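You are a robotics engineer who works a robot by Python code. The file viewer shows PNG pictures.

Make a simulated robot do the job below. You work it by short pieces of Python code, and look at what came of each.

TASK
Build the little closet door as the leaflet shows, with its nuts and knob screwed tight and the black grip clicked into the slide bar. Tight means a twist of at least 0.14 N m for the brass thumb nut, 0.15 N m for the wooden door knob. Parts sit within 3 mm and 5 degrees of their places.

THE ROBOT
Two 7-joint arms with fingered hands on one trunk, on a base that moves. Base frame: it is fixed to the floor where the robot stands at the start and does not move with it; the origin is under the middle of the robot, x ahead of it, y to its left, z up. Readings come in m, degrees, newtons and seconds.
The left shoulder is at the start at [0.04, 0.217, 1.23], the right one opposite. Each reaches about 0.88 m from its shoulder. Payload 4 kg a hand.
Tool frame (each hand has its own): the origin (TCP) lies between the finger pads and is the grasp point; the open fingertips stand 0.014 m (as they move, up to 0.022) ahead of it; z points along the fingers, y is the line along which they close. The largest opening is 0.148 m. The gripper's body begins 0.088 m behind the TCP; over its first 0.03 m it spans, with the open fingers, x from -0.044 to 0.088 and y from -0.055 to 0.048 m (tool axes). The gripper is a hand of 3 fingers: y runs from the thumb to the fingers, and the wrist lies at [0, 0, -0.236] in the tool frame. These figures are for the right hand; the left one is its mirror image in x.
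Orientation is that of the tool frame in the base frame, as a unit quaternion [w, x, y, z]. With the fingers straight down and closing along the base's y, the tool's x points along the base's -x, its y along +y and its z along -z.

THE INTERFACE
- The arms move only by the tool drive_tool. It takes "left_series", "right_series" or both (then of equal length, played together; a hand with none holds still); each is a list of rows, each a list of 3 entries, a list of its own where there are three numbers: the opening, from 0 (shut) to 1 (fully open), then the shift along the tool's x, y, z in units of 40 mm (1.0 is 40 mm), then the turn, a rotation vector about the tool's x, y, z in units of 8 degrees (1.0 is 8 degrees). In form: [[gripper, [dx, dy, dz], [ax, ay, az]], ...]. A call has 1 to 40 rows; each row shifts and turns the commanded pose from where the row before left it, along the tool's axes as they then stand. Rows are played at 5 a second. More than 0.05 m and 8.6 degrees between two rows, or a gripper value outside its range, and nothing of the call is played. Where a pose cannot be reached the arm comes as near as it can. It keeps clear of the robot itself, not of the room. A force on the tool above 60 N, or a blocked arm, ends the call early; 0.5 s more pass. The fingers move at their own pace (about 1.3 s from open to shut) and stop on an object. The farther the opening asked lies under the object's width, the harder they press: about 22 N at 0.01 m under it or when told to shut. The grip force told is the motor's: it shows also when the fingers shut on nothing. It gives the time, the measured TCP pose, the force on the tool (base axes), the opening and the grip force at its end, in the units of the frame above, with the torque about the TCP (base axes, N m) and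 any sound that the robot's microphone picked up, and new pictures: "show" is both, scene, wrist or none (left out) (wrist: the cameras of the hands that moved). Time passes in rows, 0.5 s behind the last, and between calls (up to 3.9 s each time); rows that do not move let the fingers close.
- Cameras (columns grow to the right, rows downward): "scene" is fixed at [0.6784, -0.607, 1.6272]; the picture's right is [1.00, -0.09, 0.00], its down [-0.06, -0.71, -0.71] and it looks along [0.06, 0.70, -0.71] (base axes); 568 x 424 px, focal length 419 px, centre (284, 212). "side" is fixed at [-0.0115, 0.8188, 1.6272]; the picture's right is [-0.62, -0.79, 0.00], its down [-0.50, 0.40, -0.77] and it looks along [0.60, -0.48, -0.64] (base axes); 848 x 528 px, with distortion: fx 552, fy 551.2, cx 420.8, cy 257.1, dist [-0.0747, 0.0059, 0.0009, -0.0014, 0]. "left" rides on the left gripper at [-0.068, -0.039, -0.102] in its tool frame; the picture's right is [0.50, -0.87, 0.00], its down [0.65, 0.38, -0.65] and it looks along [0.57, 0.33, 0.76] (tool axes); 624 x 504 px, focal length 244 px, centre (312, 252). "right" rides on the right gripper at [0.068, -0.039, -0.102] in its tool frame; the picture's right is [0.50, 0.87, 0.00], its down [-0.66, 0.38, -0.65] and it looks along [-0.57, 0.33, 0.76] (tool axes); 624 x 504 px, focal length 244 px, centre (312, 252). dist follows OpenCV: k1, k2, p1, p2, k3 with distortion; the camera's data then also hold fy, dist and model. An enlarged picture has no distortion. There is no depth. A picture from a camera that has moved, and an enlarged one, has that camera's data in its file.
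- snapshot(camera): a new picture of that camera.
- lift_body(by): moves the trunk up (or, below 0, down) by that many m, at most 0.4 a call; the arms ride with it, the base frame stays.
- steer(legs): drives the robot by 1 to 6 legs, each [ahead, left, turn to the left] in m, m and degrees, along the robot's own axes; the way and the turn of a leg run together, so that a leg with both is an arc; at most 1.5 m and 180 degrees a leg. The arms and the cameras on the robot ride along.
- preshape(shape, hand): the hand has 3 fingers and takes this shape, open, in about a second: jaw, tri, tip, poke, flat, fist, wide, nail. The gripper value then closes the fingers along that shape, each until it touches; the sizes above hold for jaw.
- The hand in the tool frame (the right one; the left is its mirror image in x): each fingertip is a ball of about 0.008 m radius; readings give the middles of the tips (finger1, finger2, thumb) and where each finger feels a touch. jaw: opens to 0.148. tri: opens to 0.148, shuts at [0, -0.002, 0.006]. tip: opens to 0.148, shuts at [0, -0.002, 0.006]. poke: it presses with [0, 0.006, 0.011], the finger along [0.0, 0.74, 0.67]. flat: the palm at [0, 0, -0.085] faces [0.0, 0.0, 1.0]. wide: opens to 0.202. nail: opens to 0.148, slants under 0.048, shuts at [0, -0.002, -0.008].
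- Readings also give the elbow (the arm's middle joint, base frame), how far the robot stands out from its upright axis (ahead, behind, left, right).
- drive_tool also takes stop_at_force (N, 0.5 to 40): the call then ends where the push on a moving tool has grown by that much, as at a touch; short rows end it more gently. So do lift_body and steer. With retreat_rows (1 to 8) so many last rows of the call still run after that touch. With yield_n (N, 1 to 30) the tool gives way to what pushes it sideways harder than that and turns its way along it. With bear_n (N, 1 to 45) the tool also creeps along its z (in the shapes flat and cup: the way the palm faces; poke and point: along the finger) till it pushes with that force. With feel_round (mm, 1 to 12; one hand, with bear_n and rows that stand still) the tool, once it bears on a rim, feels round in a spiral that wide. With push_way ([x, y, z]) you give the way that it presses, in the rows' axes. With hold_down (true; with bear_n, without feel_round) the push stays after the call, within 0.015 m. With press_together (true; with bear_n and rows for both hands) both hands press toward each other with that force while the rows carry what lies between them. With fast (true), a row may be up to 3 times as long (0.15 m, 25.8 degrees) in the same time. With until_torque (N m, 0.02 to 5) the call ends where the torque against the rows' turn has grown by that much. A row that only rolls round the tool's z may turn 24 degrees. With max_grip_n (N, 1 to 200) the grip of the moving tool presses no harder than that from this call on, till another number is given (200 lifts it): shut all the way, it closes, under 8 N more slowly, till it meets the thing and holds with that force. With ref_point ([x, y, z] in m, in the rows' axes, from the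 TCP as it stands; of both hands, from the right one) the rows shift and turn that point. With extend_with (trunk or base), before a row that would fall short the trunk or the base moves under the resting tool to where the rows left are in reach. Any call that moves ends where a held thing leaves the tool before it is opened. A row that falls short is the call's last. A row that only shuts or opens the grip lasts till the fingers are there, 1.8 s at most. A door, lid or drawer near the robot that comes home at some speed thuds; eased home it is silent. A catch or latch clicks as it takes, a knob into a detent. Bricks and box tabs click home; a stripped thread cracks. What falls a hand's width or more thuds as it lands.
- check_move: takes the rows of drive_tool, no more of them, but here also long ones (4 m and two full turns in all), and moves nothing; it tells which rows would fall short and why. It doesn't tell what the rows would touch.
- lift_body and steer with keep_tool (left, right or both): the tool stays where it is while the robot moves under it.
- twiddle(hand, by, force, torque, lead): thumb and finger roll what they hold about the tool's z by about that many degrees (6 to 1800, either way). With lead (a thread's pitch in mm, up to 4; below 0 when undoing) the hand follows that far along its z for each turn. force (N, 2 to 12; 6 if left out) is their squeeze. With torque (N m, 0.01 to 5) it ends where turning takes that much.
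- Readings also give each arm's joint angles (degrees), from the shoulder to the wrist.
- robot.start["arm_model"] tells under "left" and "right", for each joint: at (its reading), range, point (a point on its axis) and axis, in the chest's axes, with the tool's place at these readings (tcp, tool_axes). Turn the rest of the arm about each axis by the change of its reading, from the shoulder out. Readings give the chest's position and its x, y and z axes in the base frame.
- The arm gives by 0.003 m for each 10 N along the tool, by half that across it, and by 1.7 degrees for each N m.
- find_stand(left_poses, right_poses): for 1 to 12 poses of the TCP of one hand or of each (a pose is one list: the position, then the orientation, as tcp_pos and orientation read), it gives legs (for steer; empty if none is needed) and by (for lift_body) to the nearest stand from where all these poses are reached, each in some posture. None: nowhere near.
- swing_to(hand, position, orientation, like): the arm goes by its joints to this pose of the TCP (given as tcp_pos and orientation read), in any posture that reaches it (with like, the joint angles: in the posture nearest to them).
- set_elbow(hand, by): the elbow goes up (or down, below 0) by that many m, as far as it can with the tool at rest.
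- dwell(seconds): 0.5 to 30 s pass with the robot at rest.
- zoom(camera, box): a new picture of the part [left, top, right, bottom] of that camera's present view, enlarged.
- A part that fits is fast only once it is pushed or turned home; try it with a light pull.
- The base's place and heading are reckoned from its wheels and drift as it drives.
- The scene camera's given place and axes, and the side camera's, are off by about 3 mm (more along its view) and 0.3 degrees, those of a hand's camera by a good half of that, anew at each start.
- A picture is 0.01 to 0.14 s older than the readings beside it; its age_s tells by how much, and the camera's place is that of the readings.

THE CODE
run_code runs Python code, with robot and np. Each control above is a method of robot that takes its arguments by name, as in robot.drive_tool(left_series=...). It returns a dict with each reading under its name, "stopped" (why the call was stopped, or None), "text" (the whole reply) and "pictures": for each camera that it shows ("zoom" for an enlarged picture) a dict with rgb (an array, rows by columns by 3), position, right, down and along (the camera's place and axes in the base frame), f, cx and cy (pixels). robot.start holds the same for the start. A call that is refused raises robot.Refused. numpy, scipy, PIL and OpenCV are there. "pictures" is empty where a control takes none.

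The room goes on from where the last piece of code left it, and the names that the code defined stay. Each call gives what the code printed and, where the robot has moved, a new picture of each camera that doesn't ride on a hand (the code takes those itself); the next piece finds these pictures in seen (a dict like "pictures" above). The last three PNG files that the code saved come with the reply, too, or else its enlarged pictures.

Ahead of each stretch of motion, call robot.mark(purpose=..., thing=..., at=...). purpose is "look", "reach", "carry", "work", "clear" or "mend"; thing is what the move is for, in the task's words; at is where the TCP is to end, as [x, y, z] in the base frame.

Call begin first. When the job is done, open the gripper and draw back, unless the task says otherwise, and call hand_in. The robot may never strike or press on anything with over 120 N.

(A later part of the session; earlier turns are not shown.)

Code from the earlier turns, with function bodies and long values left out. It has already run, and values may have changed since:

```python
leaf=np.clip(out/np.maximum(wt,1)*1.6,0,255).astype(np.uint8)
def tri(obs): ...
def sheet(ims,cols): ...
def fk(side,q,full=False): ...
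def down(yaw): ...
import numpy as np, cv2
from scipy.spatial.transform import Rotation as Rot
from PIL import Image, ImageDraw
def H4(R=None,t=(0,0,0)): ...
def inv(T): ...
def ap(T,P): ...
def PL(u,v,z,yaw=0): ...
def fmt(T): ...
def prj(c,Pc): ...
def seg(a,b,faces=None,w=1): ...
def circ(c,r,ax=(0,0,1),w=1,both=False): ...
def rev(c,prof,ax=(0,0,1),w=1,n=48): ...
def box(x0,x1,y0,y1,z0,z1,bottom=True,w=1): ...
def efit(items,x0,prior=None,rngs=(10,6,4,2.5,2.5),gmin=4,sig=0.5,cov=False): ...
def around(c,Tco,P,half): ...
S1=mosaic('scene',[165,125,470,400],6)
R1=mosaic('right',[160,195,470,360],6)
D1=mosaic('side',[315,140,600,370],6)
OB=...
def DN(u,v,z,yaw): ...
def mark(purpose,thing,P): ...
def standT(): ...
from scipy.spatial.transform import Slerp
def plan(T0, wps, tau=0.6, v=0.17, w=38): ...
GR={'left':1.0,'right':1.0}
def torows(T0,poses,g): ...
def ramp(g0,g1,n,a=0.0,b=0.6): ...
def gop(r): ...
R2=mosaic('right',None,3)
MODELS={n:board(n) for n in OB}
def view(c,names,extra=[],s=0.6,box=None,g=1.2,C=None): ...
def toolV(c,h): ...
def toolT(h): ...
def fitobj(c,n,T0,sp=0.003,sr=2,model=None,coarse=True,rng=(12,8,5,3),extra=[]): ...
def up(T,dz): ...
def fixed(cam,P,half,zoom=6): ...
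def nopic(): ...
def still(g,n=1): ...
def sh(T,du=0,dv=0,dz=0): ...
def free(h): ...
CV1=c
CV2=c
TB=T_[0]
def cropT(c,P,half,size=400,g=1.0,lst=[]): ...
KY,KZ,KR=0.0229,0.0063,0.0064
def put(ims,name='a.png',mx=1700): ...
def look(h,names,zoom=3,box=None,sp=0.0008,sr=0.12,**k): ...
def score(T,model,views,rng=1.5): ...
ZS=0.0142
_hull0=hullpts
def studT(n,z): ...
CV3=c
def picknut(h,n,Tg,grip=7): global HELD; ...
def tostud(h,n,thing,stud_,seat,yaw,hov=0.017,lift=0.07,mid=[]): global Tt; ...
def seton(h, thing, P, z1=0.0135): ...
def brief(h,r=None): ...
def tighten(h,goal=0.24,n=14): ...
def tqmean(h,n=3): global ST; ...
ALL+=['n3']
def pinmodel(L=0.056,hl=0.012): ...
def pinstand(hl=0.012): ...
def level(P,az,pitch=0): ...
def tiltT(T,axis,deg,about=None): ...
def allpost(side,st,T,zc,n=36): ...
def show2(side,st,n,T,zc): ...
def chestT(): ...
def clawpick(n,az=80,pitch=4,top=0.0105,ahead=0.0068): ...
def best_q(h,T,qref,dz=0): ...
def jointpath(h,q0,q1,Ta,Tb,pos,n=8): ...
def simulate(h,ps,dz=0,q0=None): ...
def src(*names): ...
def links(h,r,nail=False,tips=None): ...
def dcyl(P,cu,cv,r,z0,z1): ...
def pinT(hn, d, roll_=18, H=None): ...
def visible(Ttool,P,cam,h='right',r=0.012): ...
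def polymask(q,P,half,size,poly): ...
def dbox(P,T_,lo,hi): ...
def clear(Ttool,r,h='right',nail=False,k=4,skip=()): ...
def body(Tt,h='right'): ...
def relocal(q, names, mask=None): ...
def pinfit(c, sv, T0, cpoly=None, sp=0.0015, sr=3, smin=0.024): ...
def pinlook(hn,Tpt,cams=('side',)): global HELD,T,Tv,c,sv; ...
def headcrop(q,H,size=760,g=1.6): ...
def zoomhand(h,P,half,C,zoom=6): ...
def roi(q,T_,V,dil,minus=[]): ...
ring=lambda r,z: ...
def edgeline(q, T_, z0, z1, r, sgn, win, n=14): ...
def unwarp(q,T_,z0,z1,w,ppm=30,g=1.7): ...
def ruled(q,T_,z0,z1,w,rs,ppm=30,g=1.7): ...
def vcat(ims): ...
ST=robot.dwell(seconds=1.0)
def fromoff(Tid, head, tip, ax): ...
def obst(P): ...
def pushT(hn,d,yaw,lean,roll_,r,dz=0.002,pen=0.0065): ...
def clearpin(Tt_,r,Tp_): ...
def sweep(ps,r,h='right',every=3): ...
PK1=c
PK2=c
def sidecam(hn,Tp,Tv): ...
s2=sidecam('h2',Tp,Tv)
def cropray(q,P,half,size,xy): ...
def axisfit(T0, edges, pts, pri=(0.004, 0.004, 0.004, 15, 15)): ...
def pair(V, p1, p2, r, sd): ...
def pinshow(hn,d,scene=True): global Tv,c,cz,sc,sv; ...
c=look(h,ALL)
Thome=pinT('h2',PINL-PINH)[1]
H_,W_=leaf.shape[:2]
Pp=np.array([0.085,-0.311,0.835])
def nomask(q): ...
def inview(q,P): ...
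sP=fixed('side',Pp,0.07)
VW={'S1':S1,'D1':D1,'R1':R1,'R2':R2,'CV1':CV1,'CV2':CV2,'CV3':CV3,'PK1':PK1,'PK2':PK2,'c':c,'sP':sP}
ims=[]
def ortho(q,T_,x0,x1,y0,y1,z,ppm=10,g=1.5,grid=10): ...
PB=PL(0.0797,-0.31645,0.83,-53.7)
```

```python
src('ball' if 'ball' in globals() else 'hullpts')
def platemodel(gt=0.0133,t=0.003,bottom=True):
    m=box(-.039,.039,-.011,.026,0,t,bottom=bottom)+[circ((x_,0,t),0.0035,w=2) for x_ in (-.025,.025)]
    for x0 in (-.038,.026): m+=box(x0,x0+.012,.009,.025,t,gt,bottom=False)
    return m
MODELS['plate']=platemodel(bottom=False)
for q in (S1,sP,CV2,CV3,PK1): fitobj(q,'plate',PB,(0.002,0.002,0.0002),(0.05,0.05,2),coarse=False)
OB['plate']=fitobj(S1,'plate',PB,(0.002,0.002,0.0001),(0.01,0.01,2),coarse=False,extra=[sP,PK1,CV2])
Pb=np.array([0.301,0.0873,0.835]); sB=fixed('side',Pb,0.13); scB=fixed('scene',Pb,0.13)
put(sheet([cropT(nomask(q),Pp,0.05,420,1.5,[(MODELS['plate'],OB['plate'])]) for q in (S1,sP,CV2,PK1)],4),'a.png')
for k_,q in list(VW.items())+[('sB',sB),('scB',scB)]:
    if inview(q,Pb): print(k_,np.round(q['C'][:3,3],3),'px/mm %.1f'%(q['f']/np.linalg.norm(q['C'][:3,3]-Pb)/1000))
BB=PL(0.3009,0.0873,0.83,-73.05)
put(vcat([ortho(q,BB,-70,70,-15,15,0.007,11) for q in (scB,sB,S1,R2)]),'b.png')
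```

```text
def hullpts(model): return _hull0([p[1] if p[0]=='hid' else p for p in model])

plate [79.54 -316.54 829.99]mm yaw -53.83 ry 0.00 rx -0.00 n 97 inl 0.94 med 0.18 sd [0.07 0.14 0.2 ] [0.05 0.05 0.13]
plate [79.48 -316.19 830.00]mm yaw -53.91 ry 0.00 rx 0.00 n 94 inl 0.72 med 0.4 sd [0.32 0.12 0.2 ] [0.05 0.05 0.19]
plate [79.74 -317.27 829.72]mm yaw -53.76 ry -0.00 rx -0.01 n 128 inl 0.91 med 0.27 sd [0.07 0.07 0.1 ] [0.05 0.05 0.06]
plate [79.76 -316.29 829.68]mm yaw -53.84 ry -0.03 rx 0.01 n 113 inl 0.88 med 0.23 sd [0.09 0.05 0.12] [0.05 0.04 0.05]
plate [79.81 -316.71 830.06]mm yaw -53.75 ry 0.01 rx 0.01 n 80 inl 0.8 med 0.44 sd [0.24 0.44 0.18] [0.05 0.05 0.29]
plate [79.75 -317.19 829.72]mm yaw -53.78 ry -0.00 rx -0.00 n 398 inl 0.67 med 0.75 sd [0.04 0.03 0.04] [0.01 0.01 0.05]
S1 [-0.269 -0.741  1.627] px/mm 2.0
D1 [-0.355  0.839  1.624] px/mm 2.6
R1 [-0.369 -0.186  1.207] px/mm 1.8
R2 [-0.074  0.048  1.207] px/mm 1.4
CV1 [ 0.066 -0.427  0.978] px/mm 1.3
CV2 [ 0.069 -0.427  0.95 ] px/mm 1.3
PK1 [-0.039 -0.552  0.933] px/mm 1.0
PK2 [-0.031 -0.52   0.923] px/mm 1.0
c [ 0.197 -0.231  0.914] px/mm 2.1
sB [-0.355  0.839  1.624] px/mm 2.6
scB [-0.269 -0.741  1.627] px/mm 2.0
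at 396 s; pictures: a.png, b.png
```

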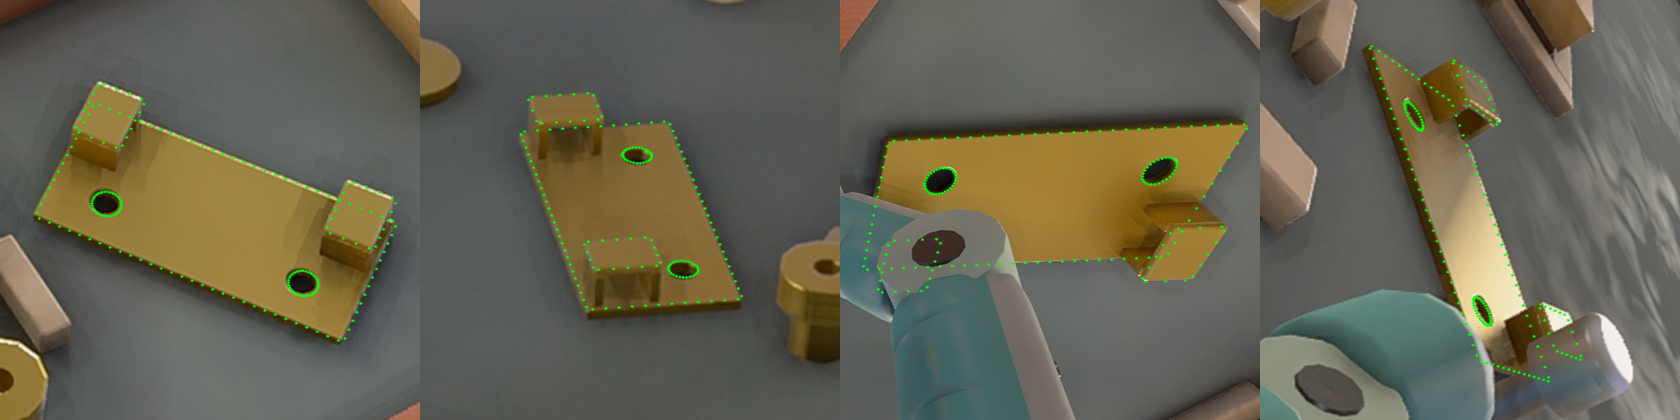

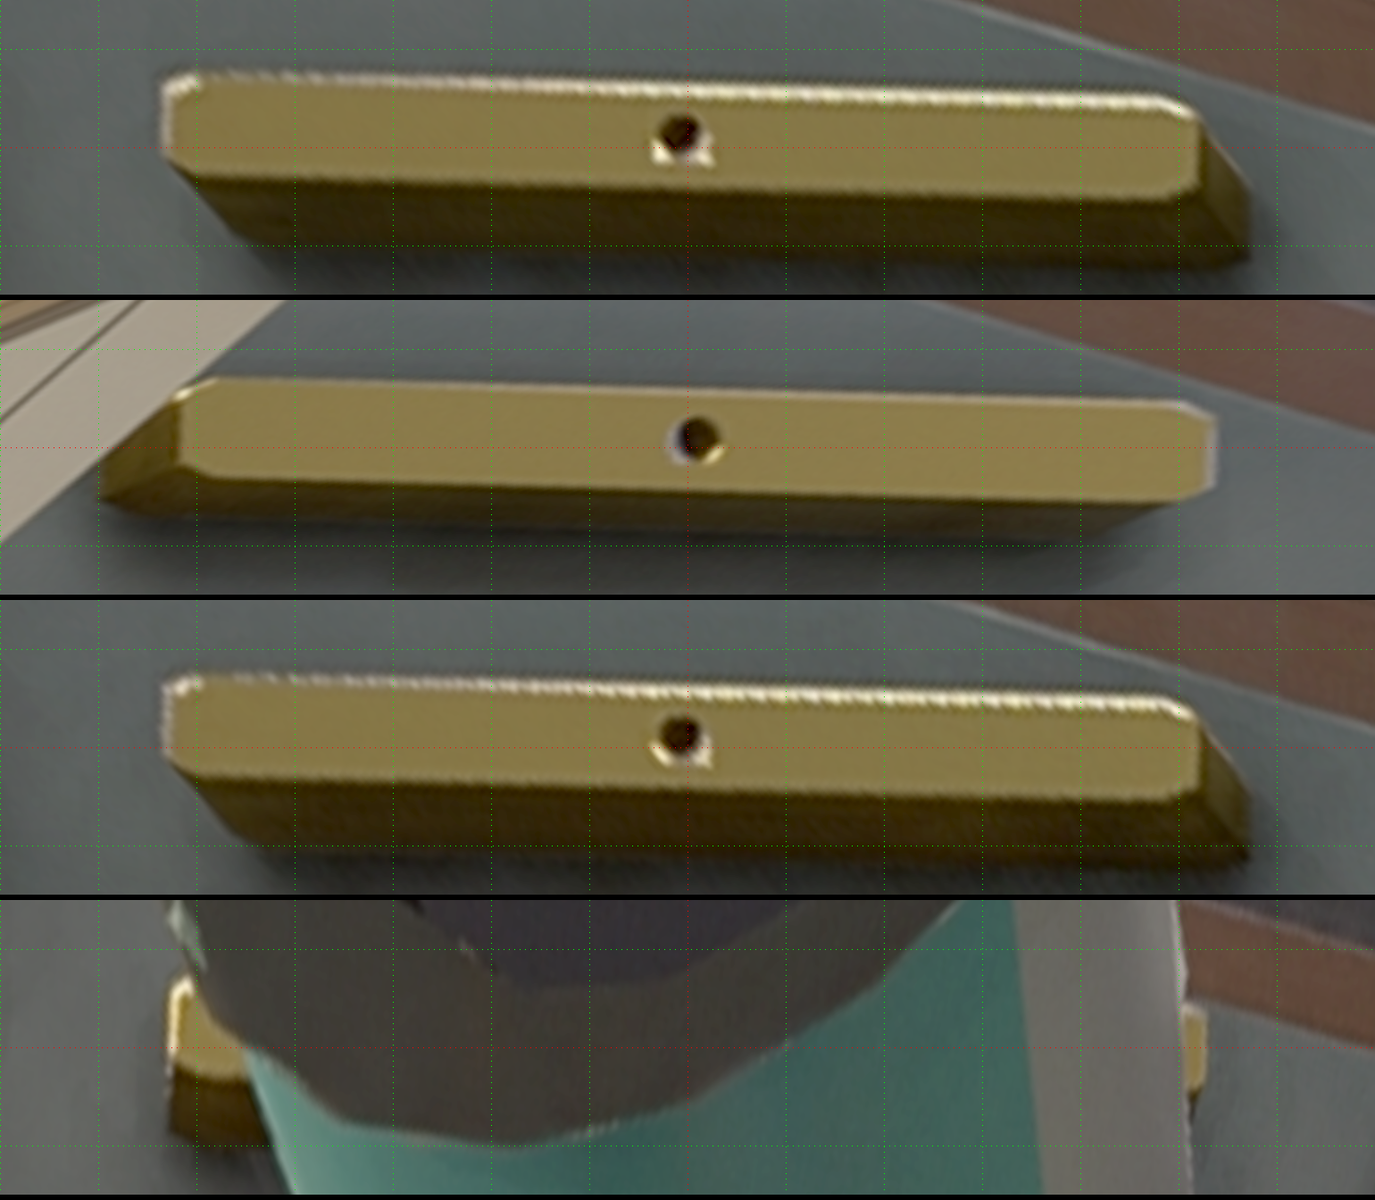

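```python
OB['plate']=PL(0.07965,-0.3164,0.83,-53.8)
def prism(poly,z0,z1,bottom=True):
    out=[]; n=len(poly); P=np.array(poly,float)
    for i in range(n):
        a,b=P[i],P[(i+1)%n]; e=b-a; nr=np.r_[e[1],-e[0],0]/np.linalg.norm(e); e2=P[(i+2)%n]-b; n2=np.r_[e2[1],-e2[0],0]/np.linalg.norm(e2)
        out.append(seg((*a,z1),(*b,z1),[nr,(0,0,1)]))
        if bottom: out.append(seg((*a,z0),(*b,z0),[nr,(0,0,-1)]))
    return out
print(box(0,1,0,1,0,1)[:3])
Pk=np.array([0.28,0.175,0.845]); sK=fixed('side',Pk,0.06); scK=fixed('scene',Pk,0.06)
Pg=np.array([0,-0.4247,0.85]); sG=fixed('side',Pg,0.04)
put([cropT(q,Pk,0.035,420,1.5) for q in (sK,scK,D1,R2)],'a.png')
put([cropT(nomask(q),Pg,0.025,420,1.8) for q in (PK1,PK2,sG,S1)],'b.png')
print(standT(),fmt(TB),ST['chest position'],ST['left_joint angles'],np.round(toolT('left')[:3,3],3))
```

```text
[('seg', array([0., 0., 1.]), array([1., 0., 1.]), [array([0., 0., 1.]), array([-0., -1., -0.])], 1), ('seg', array([0., 0., 0.]), array([1., 0., 0.]), [array([-0., -0., -1.]), array([-0., -1., -0.])], 0.5), ('seg', array([0., 1., 1.]), array([1., 1., 1.]), [array([0., 0., 1.]), array([0., 1., 0.])], 1)]
[-0.4581 -0.0993 41.1956] [-659.70 83.84 -2.52]mm yaw -22.90 ry 0.00 rx 0.00 [0.2594, -0.0872, 1.0815] [93.3, 54.7, -81.4, 96.5, -131.2, 125.9, -92.1] [-0.303  0.482  0.914]
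at 396 s; pictures: a.png, b.png
```

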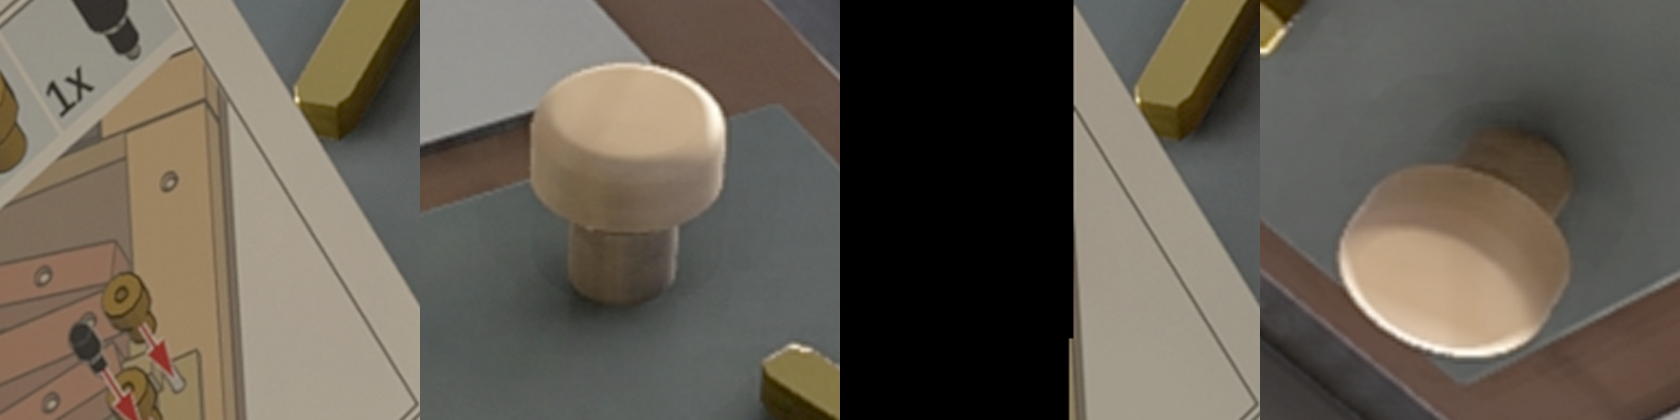

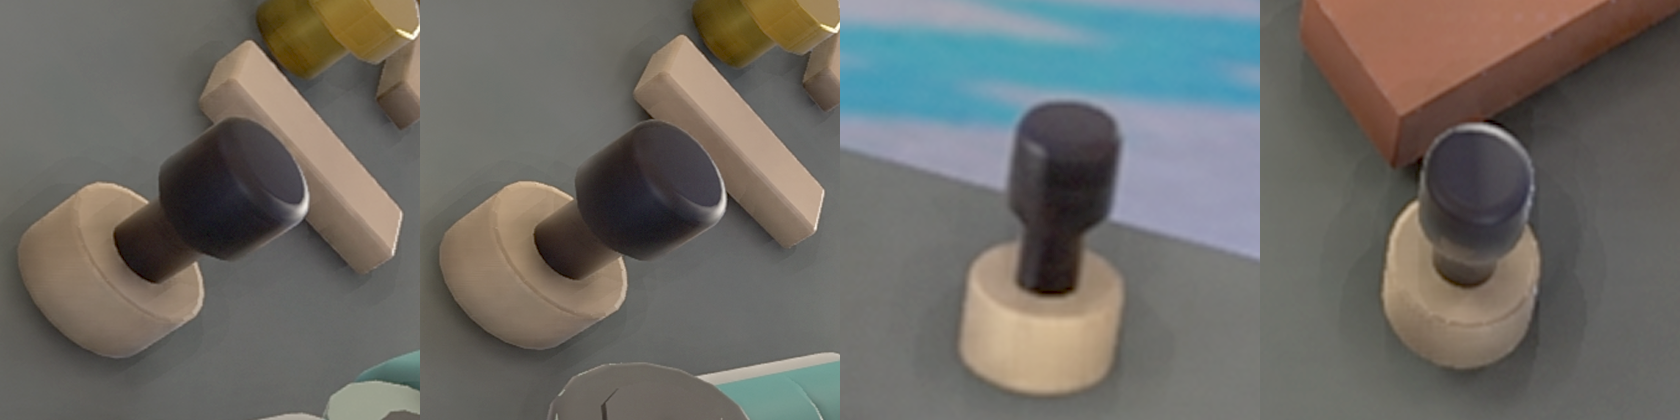

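```python
def barmodel(L=0.053,W=0.005,Hh=0.0072,bottom=True):
    poly=[(-L,-W+.0015),(-L+.004,-W),(L-.004,-W),(L,-W+.0015),(L,W-.0015),(L-.004,W),(-L+.004,W),(-L,W-.0015)]
    out=[]; P=np.array(poly)
    for i in range(8):
        a,b=P[i],P[(i+1)%8]; e=b-a; nr=np.r_[e[1],-e[0],0]/np.linalg.norm(e)
        out.append(('seg',np.r_[a,Hh],np.r_[b,Hh],[np.array([0,0,1.]),nr],1))
        if bottom: out.append(('seg',np.r_[a,0],np.r_[b,0],[np.array([0,0,-1.]),nr],0.5))
    return out+[circ((0,0,Hh),0.0028,w=2)]
B0=PL(0.3009,0.0873,0.83,-74.4)
x,info=efit([(q,None,None) for q in []],np.zeros(1),None) if False else (None,None)
for Hh in (0.0068,0.0072,0.0076,0.008):
    MODELS['bar']=barmodel(Hh=Hh); print(Hh,end=' '); Tb_=fitobj(scB,'bar',B0,(0.002,0.002,0.00005),(0.01,0.01,2),coarse=False,extra=[sB])
def knobmodel(R=0.0155,r=0.0088,h0=0.016,h1=0.032,e=0.004):
    head=rev((0,0,0),[(R-0.001,h0),(R,h0+0.001),(R,h1-e),(R-0.3*e,h1-0.3*e),(R-e,h1)])
    return [head,('hid',rev((0,0,0),[(r-.0005,0),(r,0.0005),(r,h0)]),[_hull0([head])])]
def gripmodel(R=0.0065,r=0.0038,h0=0.009,h1=0.0215,peg=False):
    head=rev((0,0,0),[(R-0.0012,h0),(R,h0+0.0012),(R,h1-0.0015),(R-0.0015,h1)])
    return [head,('hid',rev((0,0,0),[(r,0),(r,h0)]),[_hull0([head])])]
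def parfit(fn,p0,ps,T0,views,sp=(0.002,0.002,0.00005)):
    # shape and place by turns
    p=np.array(p0,float); T_=T0
    for it in range(3):
        x,_=efit([(q,fn(*p),(lambda x,q=q: inv(q['C'])@T_@PL(*x))) for q in views],np.zeros(3),lambda x: x/np.array(sp),(10,6,4,2.5)); T_=T_@PL(*x)
        for j in range(len(p)):
            cand=[p+np.eye(len(p))[j]*ps[j]*k_ for k_ in (-2,-1,0,1,2)]; p=max(cand,key=lambda pp: score(T_,fn(*pp),views))
        ps=np.array(ps)*0.6
    print(np.round(p*1000,2),fmt(T_),'score %.2f'%score(T_,fn(*p),views)); return p,T_
K0=tri([(dict(scK,position=scK['C'][:3,3],right=scK['C'][:3,0],down=scK['C'][:3,1],along=scK['C'][:3,2]),(0,0))])[0] if False else None
o1,d1=cropray(scK,Pk,0.035,420,(209,112)); o2,d2=cropray(R2,Pk,0.035,420,(185,290))
A=sum(np.eye(3)-np.outer(d,d) for d in (d1,d2)); Pk_=np.linalg.solve(A,sum((np.eye(3)-np.outer(d,d))@o for o,d in ((o1,d1),(o2,d2)))); print('knob top',Pk_)
pk,Tk=parfit(knobmodel,(0.0155,0.0088,0.016,Pk_[2]-0.83,0.004),(.0003,.0003,.0006,.0005,.0006),PL(Pk_[0],Pk_[1],0.83),[scK,nomask(R2)])
pg,Tgr=parfit(gripmodel,(0.0065,0.0038,0.009,0.0215),(.0002,.0002,.0005,.0004),PL(-0.0002,-0.4247,0.84),[nomask(PK1),sG,S1])
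put([cropT(q,Pk,0.035,420,1.5,[(knobmodel(*pk),Tk)]) for q in (scK,R2)]+[cropT(nomask(q),Pg,0.025,420,1.8,[(gripmodel(*pg),Tgr)]) for q in (PK1,sG)])
```

```text
0.0068 bar [301.92 87.18 830.02]mm yaw -74.34 ry -0.00 rx 0.00 n 187 inl 0.76 med 0.6 sd [0.13 0.07 0.05] [0.01 0.01 0.11]
0.0072 bar [301.74 86.92 830.01]mm yaw -74.44 ry -0.00 rx 0.00 n 189 inl 0.83 med 0.53 sd [0.13 0.07 0.05] [0.01 0.01 0.1 ]
0.0076 bar [301.51 87.12 830.00]mm yaw -74.48 ry 0.00 rx 0.00 n 190 inl 0.83 med 0.54 sd [0.15 0.07 0.05] [0.01 0.01 0.1 ]
0.008 bar [301.29 87.41 830.01]mm yaw -74.53 ry 0.00 rx 0.00 n 190 inl 0.82 med 0.46 sd [0.14 0.07 0.05] [0.01 0.01 0.1 ]
knob top [0.2812 0.1792 0.8613]
[16.16  9.09 17.75 31.99  4.  ] [281.75 178.86 830.05]mm yaw 0.00 ry 0.00 rx 0.00 score 0.90
[ 6.23  3.79  9.   21.5 ] [-0.68 -425.96 839.89]mm yaw 0.00 ry 0.00 rx 0.00 score 0.85
at 396 s; pictures: a.png
```

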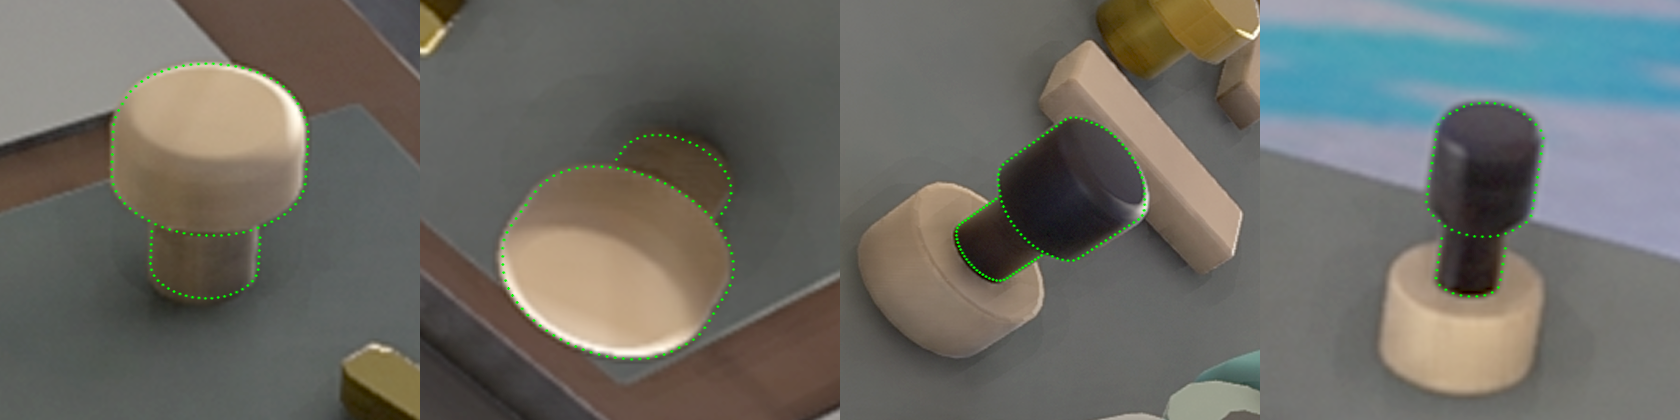

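```python
MODELS['bar']=barmodel(Hh=0.0074); OB['bar']=PL(0.3016,0.0871,0.83,-74.45)
MODELS['knob']=knobmodel(0.016,0.009,0.018,0.032,0.004); OB['knob']=PL(0.2817,0.1789,0.83)
MODELS['grip']=gripmodel(*pg); OB['grip']=Tgr
def marg(side,st,T_,zc,free7=True):
    ss=allpost(side,st,T_,zc,24); ss=[s for s in ss if s[2][2]+zc>0.98]
    return int(max([min(s[1][:6] if free7 else s[1]) for s in ss]+[-99]))
TK={'platePick':(DN(0.114,-0.292,0.8435,96.2),False),'platePut':(DN(-0.08,-0.116,0.87,150),False),'n1':(DN(0.026,-0.286,0.856,180),True),'sA3':(DN(-0.105,-0.158,0.885,180),True),
'grip':(DN(0,-0.425,0.86,180),True),'washer':(DN(0.161,-0.345,0.831,180),True),'sK':(DN(-0.105,0,0.885,180),True),'barIn':(DN(-0.175,-0.141,0.862,90),True),'push':(DN(-0.21,-0.141,0.868,90),True),
'barPick':(tiltT(DN(0.3016,0.087,0.833,15.5),(0,1,0),-4),True),'knob':(tiltT(DN(0.2817,0.179,0.861,0),(1,0,0),6),True)}
def table(side,stands,zs=(1.08,1.16,1.23,1.31),keys=None):
    keys=keys or list(TK)
    print(side,keys)
    for st in stands:
        for zc in zs: print(st,zc,[marg(side,st,TK[k_][0],zc,TK[k_][1]) for k_ in keys])
table('right',[(-0.458,-0.099,41.2),(-0.46,-0.10,20),(-0.46,-0.10,0),(-0.46,0.0,50),(-0.46,0.08,30),(-0.46,0.12,45)],(1.08,1.2,1.31))
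nopic()
```

```text
right ['platePick', 'platePut', 'n1', 'sA3', 'grip', 'washer', 'sK', 'barIn', 'push', 'barPick', 'knob']
(-0.458, -0.099, 41.2) 1.08 [28, -99, 9, -99, 15, 42, 6, -99, -99, -99, -99]
(-0.458, -0.099, 41.2) 1.2 [32, -99, 13, -99, 18, 47, 7, -99, -99, -99, -99]
(-0.458, -0.099, 41.2) 1.31 [37, 9, 24, 0, 29, 56, 17, -99, -99, -99, -99]
(-0.46, -0.1, 20) 1.08 [42, 10, 22, 1, 22, 45, 23, -99, -99, -99, -99]
(-0.46, -0.1, 20) 1.2 [42, 13, 25, 3, 25, 44, 25, -99, -99, -99, -99]
(-0.46, -0.1, 20) 1.31 [39, 22, 31, 13, 33, 44, 29, 8, 4, -99, -99]
(-0.46, -0.1, 0) 1.08 [45, 27, 39, 18, 36, 47, 21, 6, 1, -99, -99]
(-0.46, -0.1, 0) 1.2 [45, 29, 40, 19, 39, 46, 20, 10, 4, -99, -99]
(-0.46, -0.1, 0) 1.31 [43, 30, 36, 27, 37, 34, 20, 17, 13, -99, -99]
(-0.46, 0.0, 50) 1.08 [25, -99, 14, -99, 15, 28, -99, -99, -99, 42, 48]
(-0.46, 0.0, 50) 1.2 [34, -99, 19, -99, 28, 38, -99, -99, -99, 44, 43]
(-0.46, 0.0, 50) 1.31 [47, 0, 29, -99, 44, 52, 0, -99, -99, 31, 14]
(-0.46, 0.08, 30) 1.08 [45, -99, 27, -99, 28, 49, -99, -99, -99, 37, 15]
(-0.46, 0.08, 30) 1.2 [51, -99, 30, -99, 34, 45, -99, -99, -99, 25, -99]
(-0.46, 0.08, 30) 1.31 [57, 9, 32, 4, 47, 55, 5, -99, -99, -99, -99]
(-0.46, 0.12, 45) 1.08 [26, -99, 13, -99, 25, 33, -99, -99, -99, 42, 48]
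(-0.46, 0.12, 45) 1.2 [35, -99, 26, -99, 36, 43, -99, -99, -99, 44, 52]
(-0.46, 0.12, 45) 1.31 [41, 4, 43, 6, 34, 29, -99, 0, -99, 42, 42]
at 396 s; pictures: z.png
```

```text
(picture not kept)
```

```python
kk=['sA3','washer','sK','barIn','push','barPick','knob']
table('left',[(-0.46,-0.10,0),(-0.46,-0.10,-15),(-0.46,-0.12,-30),(-0.46,-0.2,-30),(-0.46,-0.2,-45),(-0.46,0.0,-25)],(1.08,1.2,1.31),kk)
table('right',[(-0.46,-0.10,-15),(-0.46,-0.12,-30),(-0.46,0.0,0),(-0.46,0.0,-15),(-0.46,0.0,-25),(-0.50,0.0,0),(-0.46,0.05,-10)],(1.08,1.2,1.31))
nopic()
```

```text
left ['sA3', 'washer', 'sK', 'barIn', 'push', 'barPick', 'knob']
(-0.46, -0.1, 0) 1.08 [27, -99, 14, 18, 13, -99, -99]
(-0.46, -0.1, 0) 1.2 [26, -99, 15, 21, 15, -99, -99]
(-0.46, -0.1, 0) 1.31 [24, -99, 24, 23, 20, -99, -99]
(-0.46, -0.1, -15) 1.08 [20, -99, 2, 7, 3, -99, -99]
(-0.46, -0.1, -15) 1.2 [22, -99, 4, 11, 6, -99, -99]
(-0.46, -0.1, -15) 1.31 [27, -99, 14, 18, 15, -99, -99]
(-0.46, -0.12, -30) 1.08 [5, 33, -99, -99, -99, 44, 36]
(-0.46, -0.12, -30) 1.2 [7, 29, -99, -99, -99, 43, 40]
(-0.46, -0.12, -30) 1.31 [17, -99, 4, 10, 5, -99, 14]
(-0.46, -0.2, -30) 1.08 [-99, 46, -99, -99, -99, 44, 35]
(-0.46, -0.2, -30) 1.2 [-99, 41, -99, -99, -99, 36, 29]
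(-0.46, -0.2, -30) 1.31 [8, 38, 3, 1, -99, -99, -99]
(-0.46, -0.2, -45) 1.08 [-99, 45, -99, -99, -99, 43, 49]
(-0.46, -0.2, -45) 1.2 [-99, 40, -99, -99, -99, 51, 44]
(-0.46, -0.2, -45) 1.31 [0, 41, -99, -99, -99, 29, 19]
(-0.46, 0.0, -25) 1.08 [29, -99, 4, 18, 15, 39, 37]
(-0.46, 0.0, -25) 1.2 [31, -99, 6, 21, 18, 27, 39]
(-0.46, 0.0, -25) 1.31 [29, -99, 16, 26, 24, -99, -99]
right ['platePick', 'platePut', 'n1', 'sA3', 'grip', 'washer', 'sK', 'barIn', 'push', 'barPick', 'knob']
(-0.46, -0.1, -15) 1.08 [30, 24, 40, 30, 44, 22, 6, 17, 11, -99, -99]
(-0.46, -0.1, -15) 1.2 [28, 23, 39, 30, 43, -99, 6, 20, 14, -99, -99]
(-0.46, -0.1, -15) 1.31 [20, 20, 36, 27, 40, -99, 6, 23, 19, -99, -99]
(-0.46, -0.12, -30) 1.08 [-99, 5, 18, 13, 35, -99, -99, 12, 11, -99, -99]
(-0.46, -0.12, -30) 1.2 [-99, 6, 17, 13, 34, -99, -99, 12, 12, -99, -99]
(-0.46, -0.12, -30) 1.31 [-99, 6, 14, 13, 30, -99, -99, 13, 13, -99, -99]
(-0.46, 0.0, 0) 1.08 [46, 18, 40, 11, 41, 46, 24, -99, -99, -99, -99]
(-0.46, 0.0, 0) 1.2 [45, 20, 42, 12, 43, 47, 26, 1, -99, -99, -99]
(-0.46, 0.0, 0) 1.31 [44, 26, 38, 21, 41, 21, 29, 11, 7, -99, -99]
(-0.46, 0.0, -15) 1.08 [39, 30, 45, 23, 45, -99, 21, 9, 2, -99, -99]
(-0.46, 0.0, -15) 1.2 [36, 33, 43, 24, 45, -99, 21, 12, 5, -99, -99]
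(-0.46, 0.0, -15) 1.31 [26, 32, 41, 30, 43, -99, 20, 19, 14, -99, -99]
(-0.46, 0.0, -25) 1.08 [19, 28, 37, 31, 46, -99, 12, 16, 9, -99, -99]
(-0.46, 0.0, -25) 1.2 [12, 28, 36, 33, 46, -99, 12, 19, 12, -99, -99]
(-0.46, 0.0, -25) 1.31 [-99, 24, 32, 32, 44, -99, 12, 23, 19, -99, -99]
(-0.5, 0.0, 0) 1.08 [47, 26, 44, 19, 44, 32, 32, 5, -99, -99, -99]
(-0.5, 0.0, 0) 1.2 [46, 29, 44, 20, 44, -99, 33, 8, 1, -99, -99]
(-0.5, 0.0, 0) 1.31 [40, 31, 41, 29, 43, -99, 33, 17, 12, -99, -99]
(-0.46, 0.05, -10) 1.08 [47, 24, 44, 18, 45, 21, 26, 3, -99, -99, -99]
(-0.46, 0.05, -10) 1.2 [47, 26, 44, 19, 45, -99, 28, 6, -99, -99, -99]
(-0.46, 0.05, -10) 1.31 [36, 29, 41, 28, 44, -99, 30, 16, 10, -99, -99]
at 396 s; pictures: z.png
```

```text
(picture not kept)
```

```python
def armpts(h,q=None,C_=None):
    q=np.array(ST[h+'_joint angles'] if q is None else q,float); C_=chestT() if C_ is None else C_
    return ap(C_,np.array(fk(h,q,True)[2]))
def drawsph(q,P,half,size,sph,g=1.3):
    b=around(q,inv(q['C']),P,half); im=cropT(q,P,half,size,g).copy(); s=im.shape[1]/(b[2]-b[0])
    for p,r in sph:
        pc=ap(inv(q['C']),p); uv=(prj(q,pc[None])[0]-b[:2])*s; cv2.circle(im,tuple(int(a) for a in uv),max(2,int(r*q['f']/pc[2]*s)),(255,0,0),1)
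    return im
ims=[]
for hh in ('right','left'):
    A=armpts(hh); print(hh,A.round(3))
    for cam in ('side','scene'):
        try:
            q=fixed(cam,A[5],0.2,3); ims.append(drawsph(q,A[5],0.17,500,[(A[5],0.001),(A[5],0.05),(A[5],0.07),(A[3],0.001),(A[3],0.07)]))
        except Exception as e: print(e)
put(sheet(ims,4),'a.png')
sw=fixed('side',np.array([0.3,0.1,1.0]),0.3,2); scw=fixed('scene',np.array([0.3,0.1,1.0]),0.3,2)
pts=[(np.array([0.357,v_,z_]),0.001) for v_ in np.arange(-0.1,0.4,0.05) for z_ in (1.08,1.10)]+[(np.array([0.28,0.237,1.08]),0.003),(np.array([0.13,0.237,0.83]),0.003)]
put([drawsph(q,np.array([0.3,0.15,0.98]),0.25,800,pts) for q in (sw,scw)],'b.png')
```

```text
right [[-0.332 -0.186  1.08 ]
 [-0.286 -0.239  1.079]
 [-0.201 -0.308  1.072]
 [ 0.015 -0.447  1.057]
 [ 0.092 -0.393  1.059]
 [ 0.203 -0.24   1.068]
 [ 0.188 -0.212  1.023]]
left [[-0.524  0.035  1.08 ]
 [-0.57   0.088  1.08 ]
 [-0.581  0.197  1.084]
 [-0.577  0.454  1.099]
 [-0.49   0.482  1.118]
 [-0.304  0.477  1.154]
 [-0.304  0.478  1.099]]
at 396 s; pictures: a.png, b.png
```

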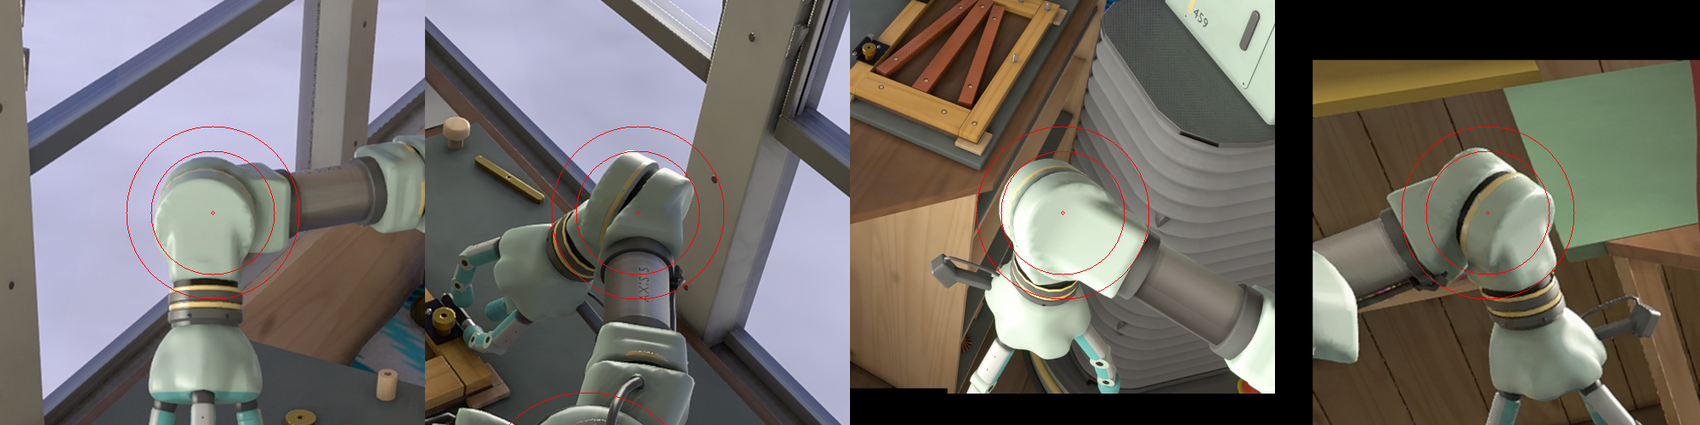

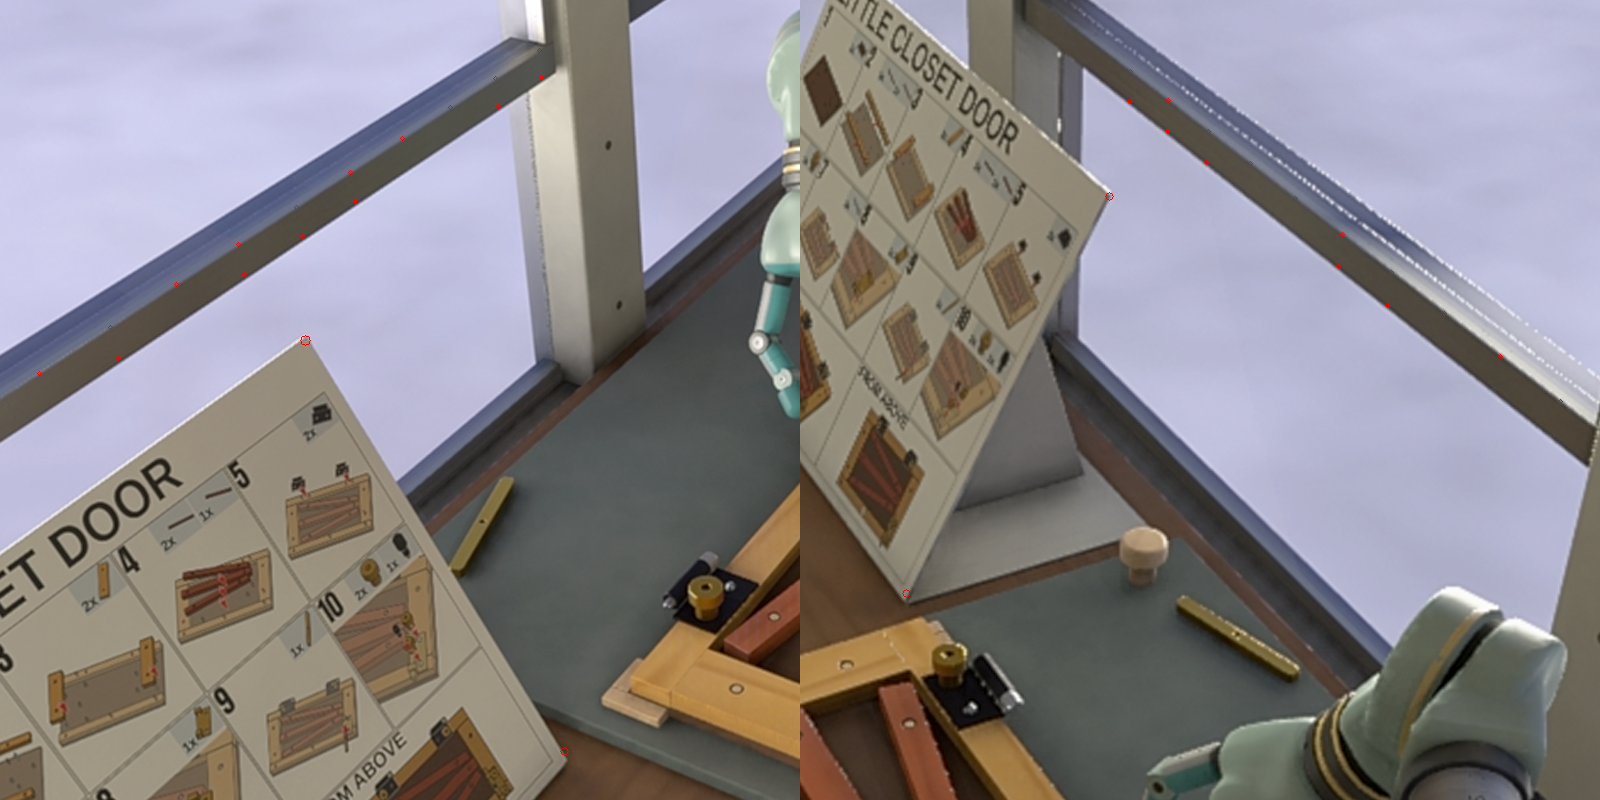

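```python
TK['barPick']=(tiltT(DN(0.3016,0.087,0.833,15.5),(0,1,0),-5),True); TK['knob']=(tiltT(tiltT(DN(0.2817,0.179,0.861,0),(1,0,0),7),(0,1,0),-4),True)
TK['push']=(tiltT(DN(-0.205,-0.141,0.868,90),(0,1,0),0),True); TK['sR2']=(DN(-0.055,-0.158,0.885,180),True)
best=[]
for u_ in (-0.45,-0.465):
  for v_ in (-0.04,0.0,0.04):
    for hd in (-15,-20,-25,-30):
      for zc in (1.12,1.18):
        st=(u_,v_,hd); a=[marg('right',st,TK[k_][0],zc,TK[k_][1]) for k_ in ('platePick','platePut','sA3','grip')]+[marg('left',st,TK[k_][0],zc,TK[k_][1]) for k_ in ('barPick','barIn','push','knob')]
        best.append((min(a),st,zc,a))
best.sort(key=lambda b:-b[0])
for b in best[:14]: print(b)
nopic()
```

```text
(23, (-0.45, 0.04, -25), 1.12, [24, 35, 28, 46, 42, 25, 23, 36])
(21, (-0.45, 0.04, -25), 1.18, [21, 32, 29, 47, 36, 27, 23, 35])
(20, (-0.45, 0.0, -20), 1.18, [30, 32, 26, 45, 27, 23, 20, 37])
(20, (-0.45, 0.04, -20), 1.12, [34, 30, 24, 46, 28, 23, 20, 36])
(18, (-0.45, 0.0, -20), 1.12, [32, 32, 24, 45, 35, 21, 18, 36])
(17, (-0.465, 0.0, -20), 1.12, [28, 33, 28, 46, 17, 22, 19, 36])
(16, (-0.45, 0.0, -25), 1.18, [20, 29, 30, 46, 41, 19, 16, 35])
(16, (-0.45, 0.04, -20), 1.18, [32, 32, 25, 46, 16, 23, 21, 37])
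(16, (-0.465, 0.0, -25), 1.12, [16, 28, 32, 46, 37, 18, 16, 36])
(14, (-0.45, 0.0, -25), 1.12, [22, 29, 29, 46, 43, 17, 14, 36])
(13, (-0.45, -0.04, -15), 1.12, [37, 31, 22, 44, 22, 16, 13, 37])
(12, (-0.45, -0.04, -20), 1.18, [27, 28, 27, 44, 32, 15, 12, 37])
(11, (-0.465, -0.04, -20), 1.12, [25, 27, 30, 45, 25, 15, 11, 36])
(10, (-0.45, -0.04, -20), 1.12, [29, 28, 26, 44, 39, 13, 10, 36])
at 396 s; pictures: z.png
```

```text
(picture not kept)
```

```python
VERB=False
def plategrasp(Pl): return Pl@H4(down(150),(0,0.0424,0.0147))
Tg=plategrasp(OB['plate']); print(fmt(Tg),np.round(ap(inv(OB['plate'])@Tg,np.array([[.866*.058,.029,.0057],[-.866*.058,.029,.0057],[0,-.058,.0057]]))*1000,1))
S3=(-0.46,0.035,-23); st=standT()
TL=toolT('left'); print('left yaw',np.degrees(np.arctan2(TL[1,1],TL[0,1])),TL[:3,2])
X=PL(st[0],st[1],0,st[2])@inv(PL(S3[0],S3[1],0,S3[2]))
for yw in (15,-30,60,100):
    show2('left',S3,'wait %d'%yw,DN(0.05,0.11,1.0,yw),1.13)
show2('left',S3,'barPick',TK['barPick'][0],1.13); show2('left',S3,'barIn',DN(-0.175,-0.141,0.862,-90),1.13); show2('left',S3,'barIn',DN(-0.175,-0.141,0.862,90),1.13)
show2('right',S3,'pick',Tg,1.13); show2('right',S3,'put',plategrasp(studT('sA3',ZS)@PL(0.025,0,0.01)),1.13); show2('right',st,'hover',up(Tg,0.07),1.08)
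nopic()
```

```text
[113.87 -291.36 844.70]mm yaw -173.80 ry 0.00 rx 180.00 [[-50.2  13.4   9. ]
 [ -0.  100.4   9. ]
 [ 50.2  13.4   9. ]]
left yaw 131.0673714419081 [ 0.0004 -0.0002 -1.    ]
wait 15 1.13 [(32, [99, 53, -82, 112, -124, 127, -127], 1.17), (32, [111, 53, -99, 112, -113, 113, -121], 1.21)]
wait -30 1.13 [(9, [122, 51, -115, 112, -103, 101, -163], 1.25), (6, [111, 53, -99, 112, -113, 113, -166], 1.21)]
wait 60 1.13 [(32, [99, 53, -82, 112, -124, 127, -82], 1.17), (32, [111, 53, -99, 112, -113, 113, -76], 1.21)]
wait 100 1.13 [(32, [99, 53, -82, 112, -124, 127, -42], 1.17), (32, [111, 53, -99, 112, -113, 113, -36], 1.21)]
barPick 1.13 [(11, [91, 23, -119, 31, -92, 85, -160], 1.12), (11, [93, 22, -130, 31, -80, 82, -161], 1.13)]
barIn 1.13 [(18, [112, -2, -119, 117, -98, 64, -154], 1.26), (16, [118, -6, -125, 117, -90, 53, -153], 1.29)]
barIn 1.13 [(27, [84, 5, -90, 117, -132, 112, 8], 1.09), (27, [91, 5, -98, 117, -123, 99, 15], 1.14)]
pick 1.13 [(24, [86, 2, -93, 34, -121, 103, 61], 1.1), (24, [83, 2, -83, 34, -133, 107, 59], 1.09)]
put 1.13 [(35, [88, 13, -91, 108, -127, 109, 67], 1.12), (35, [95, 12, -100, 108, -117, 96, 73], 1.16)]
hover 1.08 [(30, [14, 113, -23, 114, -98, 89, 113], 1.22), (30, [23, 107, -25, 114, -107, 100, 111], 1.18)]
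at 396 s; pictures: z.png
```

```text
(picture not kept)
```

```python
TK['barPick']=(tiltT(DN(0.3016,0.087,0.831,195.5),(0,1,0),-3),False); TK['barIn']=(DN(-0.18,-0.141,0.857,90),False)
for zc in (1.08,1.13):
    print(zc,[marg('right',S3,TK[k_][0],zc,TK[k_][1]) for k_ in ('platePick','platePut','n1','sA3','sR2','grip')],[marg('left',S3,TK[k_][0],zc,TK[k_][1]) for k_ in ('barPick','barIn','push','knob')])
for k_ in ('barPick','barIn','push','knob'): show2('left',S3,k_,TK[k_][0],1.08)
for k_ in ('sA3','sR2'): show2('right',S3,k_,TK[k_][0],1.08)
nopic()
```

```text
1.08 [25, 35, 43, 29, 39, 46] [23, 26, 24, 36]
1.13 [24, 35, 43, 28, 38, 47] [17, 26, 24, 36]
barPick 1.08 [(23, [86, 22, -78, 25, -136, 108, 7], 1.07), (23, [88, 22, -89, 25, -125, 104, 9], 1.07)]
barIn 1.08 [(26, [90, 5, -88, 118, -125, 111, 10], 1.09), (26, [98, 4, -96, 118, -115, 98, 16], 1.13)]
push 1.08 [(24, [93, 2, -88, 120, -122, 110, 15], 1.1), (24, [100, 2, -95, 120, -113, 97, 20], 1.14)]
knob 1.08 [(11, [70, 27, -23, 51, 141, 153, 134], 0.99), (7, [69, 12, 15, 51, 94, 156, 110], 0.98)]
sA3 1.08 [(29, [94, 21, -87, 115, -122, 113, 34], 1.11), (29, [86, 20, -78, 115, -134, 127, 27], 1.06)]
sR2 1.08 [(39, [93, 17, -87, 103, -124, 114, 25], 1.1), (39, [100, 16, -96, 103, -113, 102, 30], 1.14)]
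at 396 s; pictures: z.png
```

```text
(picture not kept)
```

```python
def drive2(rl,rr_,**kw):
    global ST
    n=max(len(rl),len(rr_)); rl=rl+still(rl[-1][0],n-len(rl)); rr_=rr_+still(rr_[-1][0],n-len(rr_))
    k=robot.check_move(left_series=rl,right_series=rr_); assert 'fall short' not in k['text'] and 'in reach' in k['text'],k['text']
    ST=robot.drive_tool(left_series=rl,right_series=rr_,**kw)
    for hh,r_ in (('left',rl),('right',rr_)): GR[hh]=r_[-1][0]; free(hh); brief(hh)
h='right'; T0=toolV(c,h); Th=up(Tg,0.062)
ps=plan(T0,[(sh(T0,0.0005,-0.007,0.002),0.03),(sh(T0,0.004,-0.022,0.035),0.08),(sh(Th,0.005,0.04,0.012)),Th],v=0.15,w=40)
# turn evenly over the last three legs
mids=[sh(T0,0.004,-0.022,0.035)]; Rr=Slerp([0,1],Rot.from_matrix([T0[:3,:3],Th[:3,:3]]))
ps=plan(T0,[(sh(T0,0.0005,-0.007,0.002),0.03),(H4(Rr(0.05).as_matrix(),T0[:3,3]+[0.004,-0.022,0.035]),0.08),H4(Rr(0.6).as_matrix(),(0.125,-0.23,0.922)),Th],v=0.15,w=40)
rowsR=torows(T0,ps,ramp(GR[h],gop(0.058),len(ps),0.45,0.95))
for i,p in enumerate(ps): print(i,clear(p,0.008+rowsR[i][0]*0.074,k=1),end=' ')
TL0=toolT('left'); TLw=X@DN(0.05,0.11,1.0,188); print(np.round(TLw[:3,3],3))
psL=plan(TL0,[TLw],v=0.12,w=42); rowsL=torows(TL0,psL,1.0); print(len(rowsL),len(rowsR))
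mark('reach','brass bolt plate',Tg[:3,3]); drive2(rowsL,rowsR)
c=look(h,ALL+['plate','n1','n2']); print('tool rel',fmt(inv(Th)@toolV(c,h)))
sv=fixed('side',ap(OB['h2'],(0.0,KY,KZ)),0.06); sv['C']=s2['C']
put([view(nomask(c),['plate'],s=0.45),cropT(sv,ap(OB['h2'],(0.005,KY,KZ)),0.045,600,1.8,[(MODELS['p2'],OB['p2'])])])
```

```text
0 [('h2', 4.1)] 1 [('stB', 7.3)] 2 [('stB', 13.3)] 3 [('n4', 21.3)] 4 [('n4', 31.0)] 5 [('n4', 39.2)] 6 [('stB', 43.6)] 7 [('stB', 47.6)] 8 [('stB', 54.6)] 9 [('stB', 63.4)] 10 [('stB', 65.6)] 11 [('stB', 67.7)] 12 [('mat', 66.0)] 13 [('mat', 64.3)] 14 [('mat', 63.4)] 15 [('mat', 63.0)] 16 [('mat', 63.0)] [-0.304  0.393  1.   ]
18 17
l t=400  | TCP [-302.4  394.1 1000.1] yaw -107.7 z [ 0. -0.] | F [ 0.5 -0.6  0. ] M [0.01 0.02 0.04] | gap 0.1478 gf 0.1 | q [101, 51, -74, 108, -131, 142, 36]
r t=400  | TCP [ 114.  -288.4  904.1] yaw 96.1 z [-0.  0.] | F [ 0.3 -0.2  0. ] M [-0.03 -0.02  0.  ] | gap 0.0973 gf 0.1 | q [72, 96, -61, 114, -126, 122, 103]
locate: cam shift [-0.3  -0.09  0.26] rot [-0.04 -0.19 -0.01] n 774 inl 0.77 med 0.47 sd [0.09 0.08 0.09] [0.03  0.023 0.018]
tool rel [0.39 3.29 2.01]mm yaw 0.16 ry -0.06 rx -0.13
at 400 s; pictures: scene, side, a.png
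```

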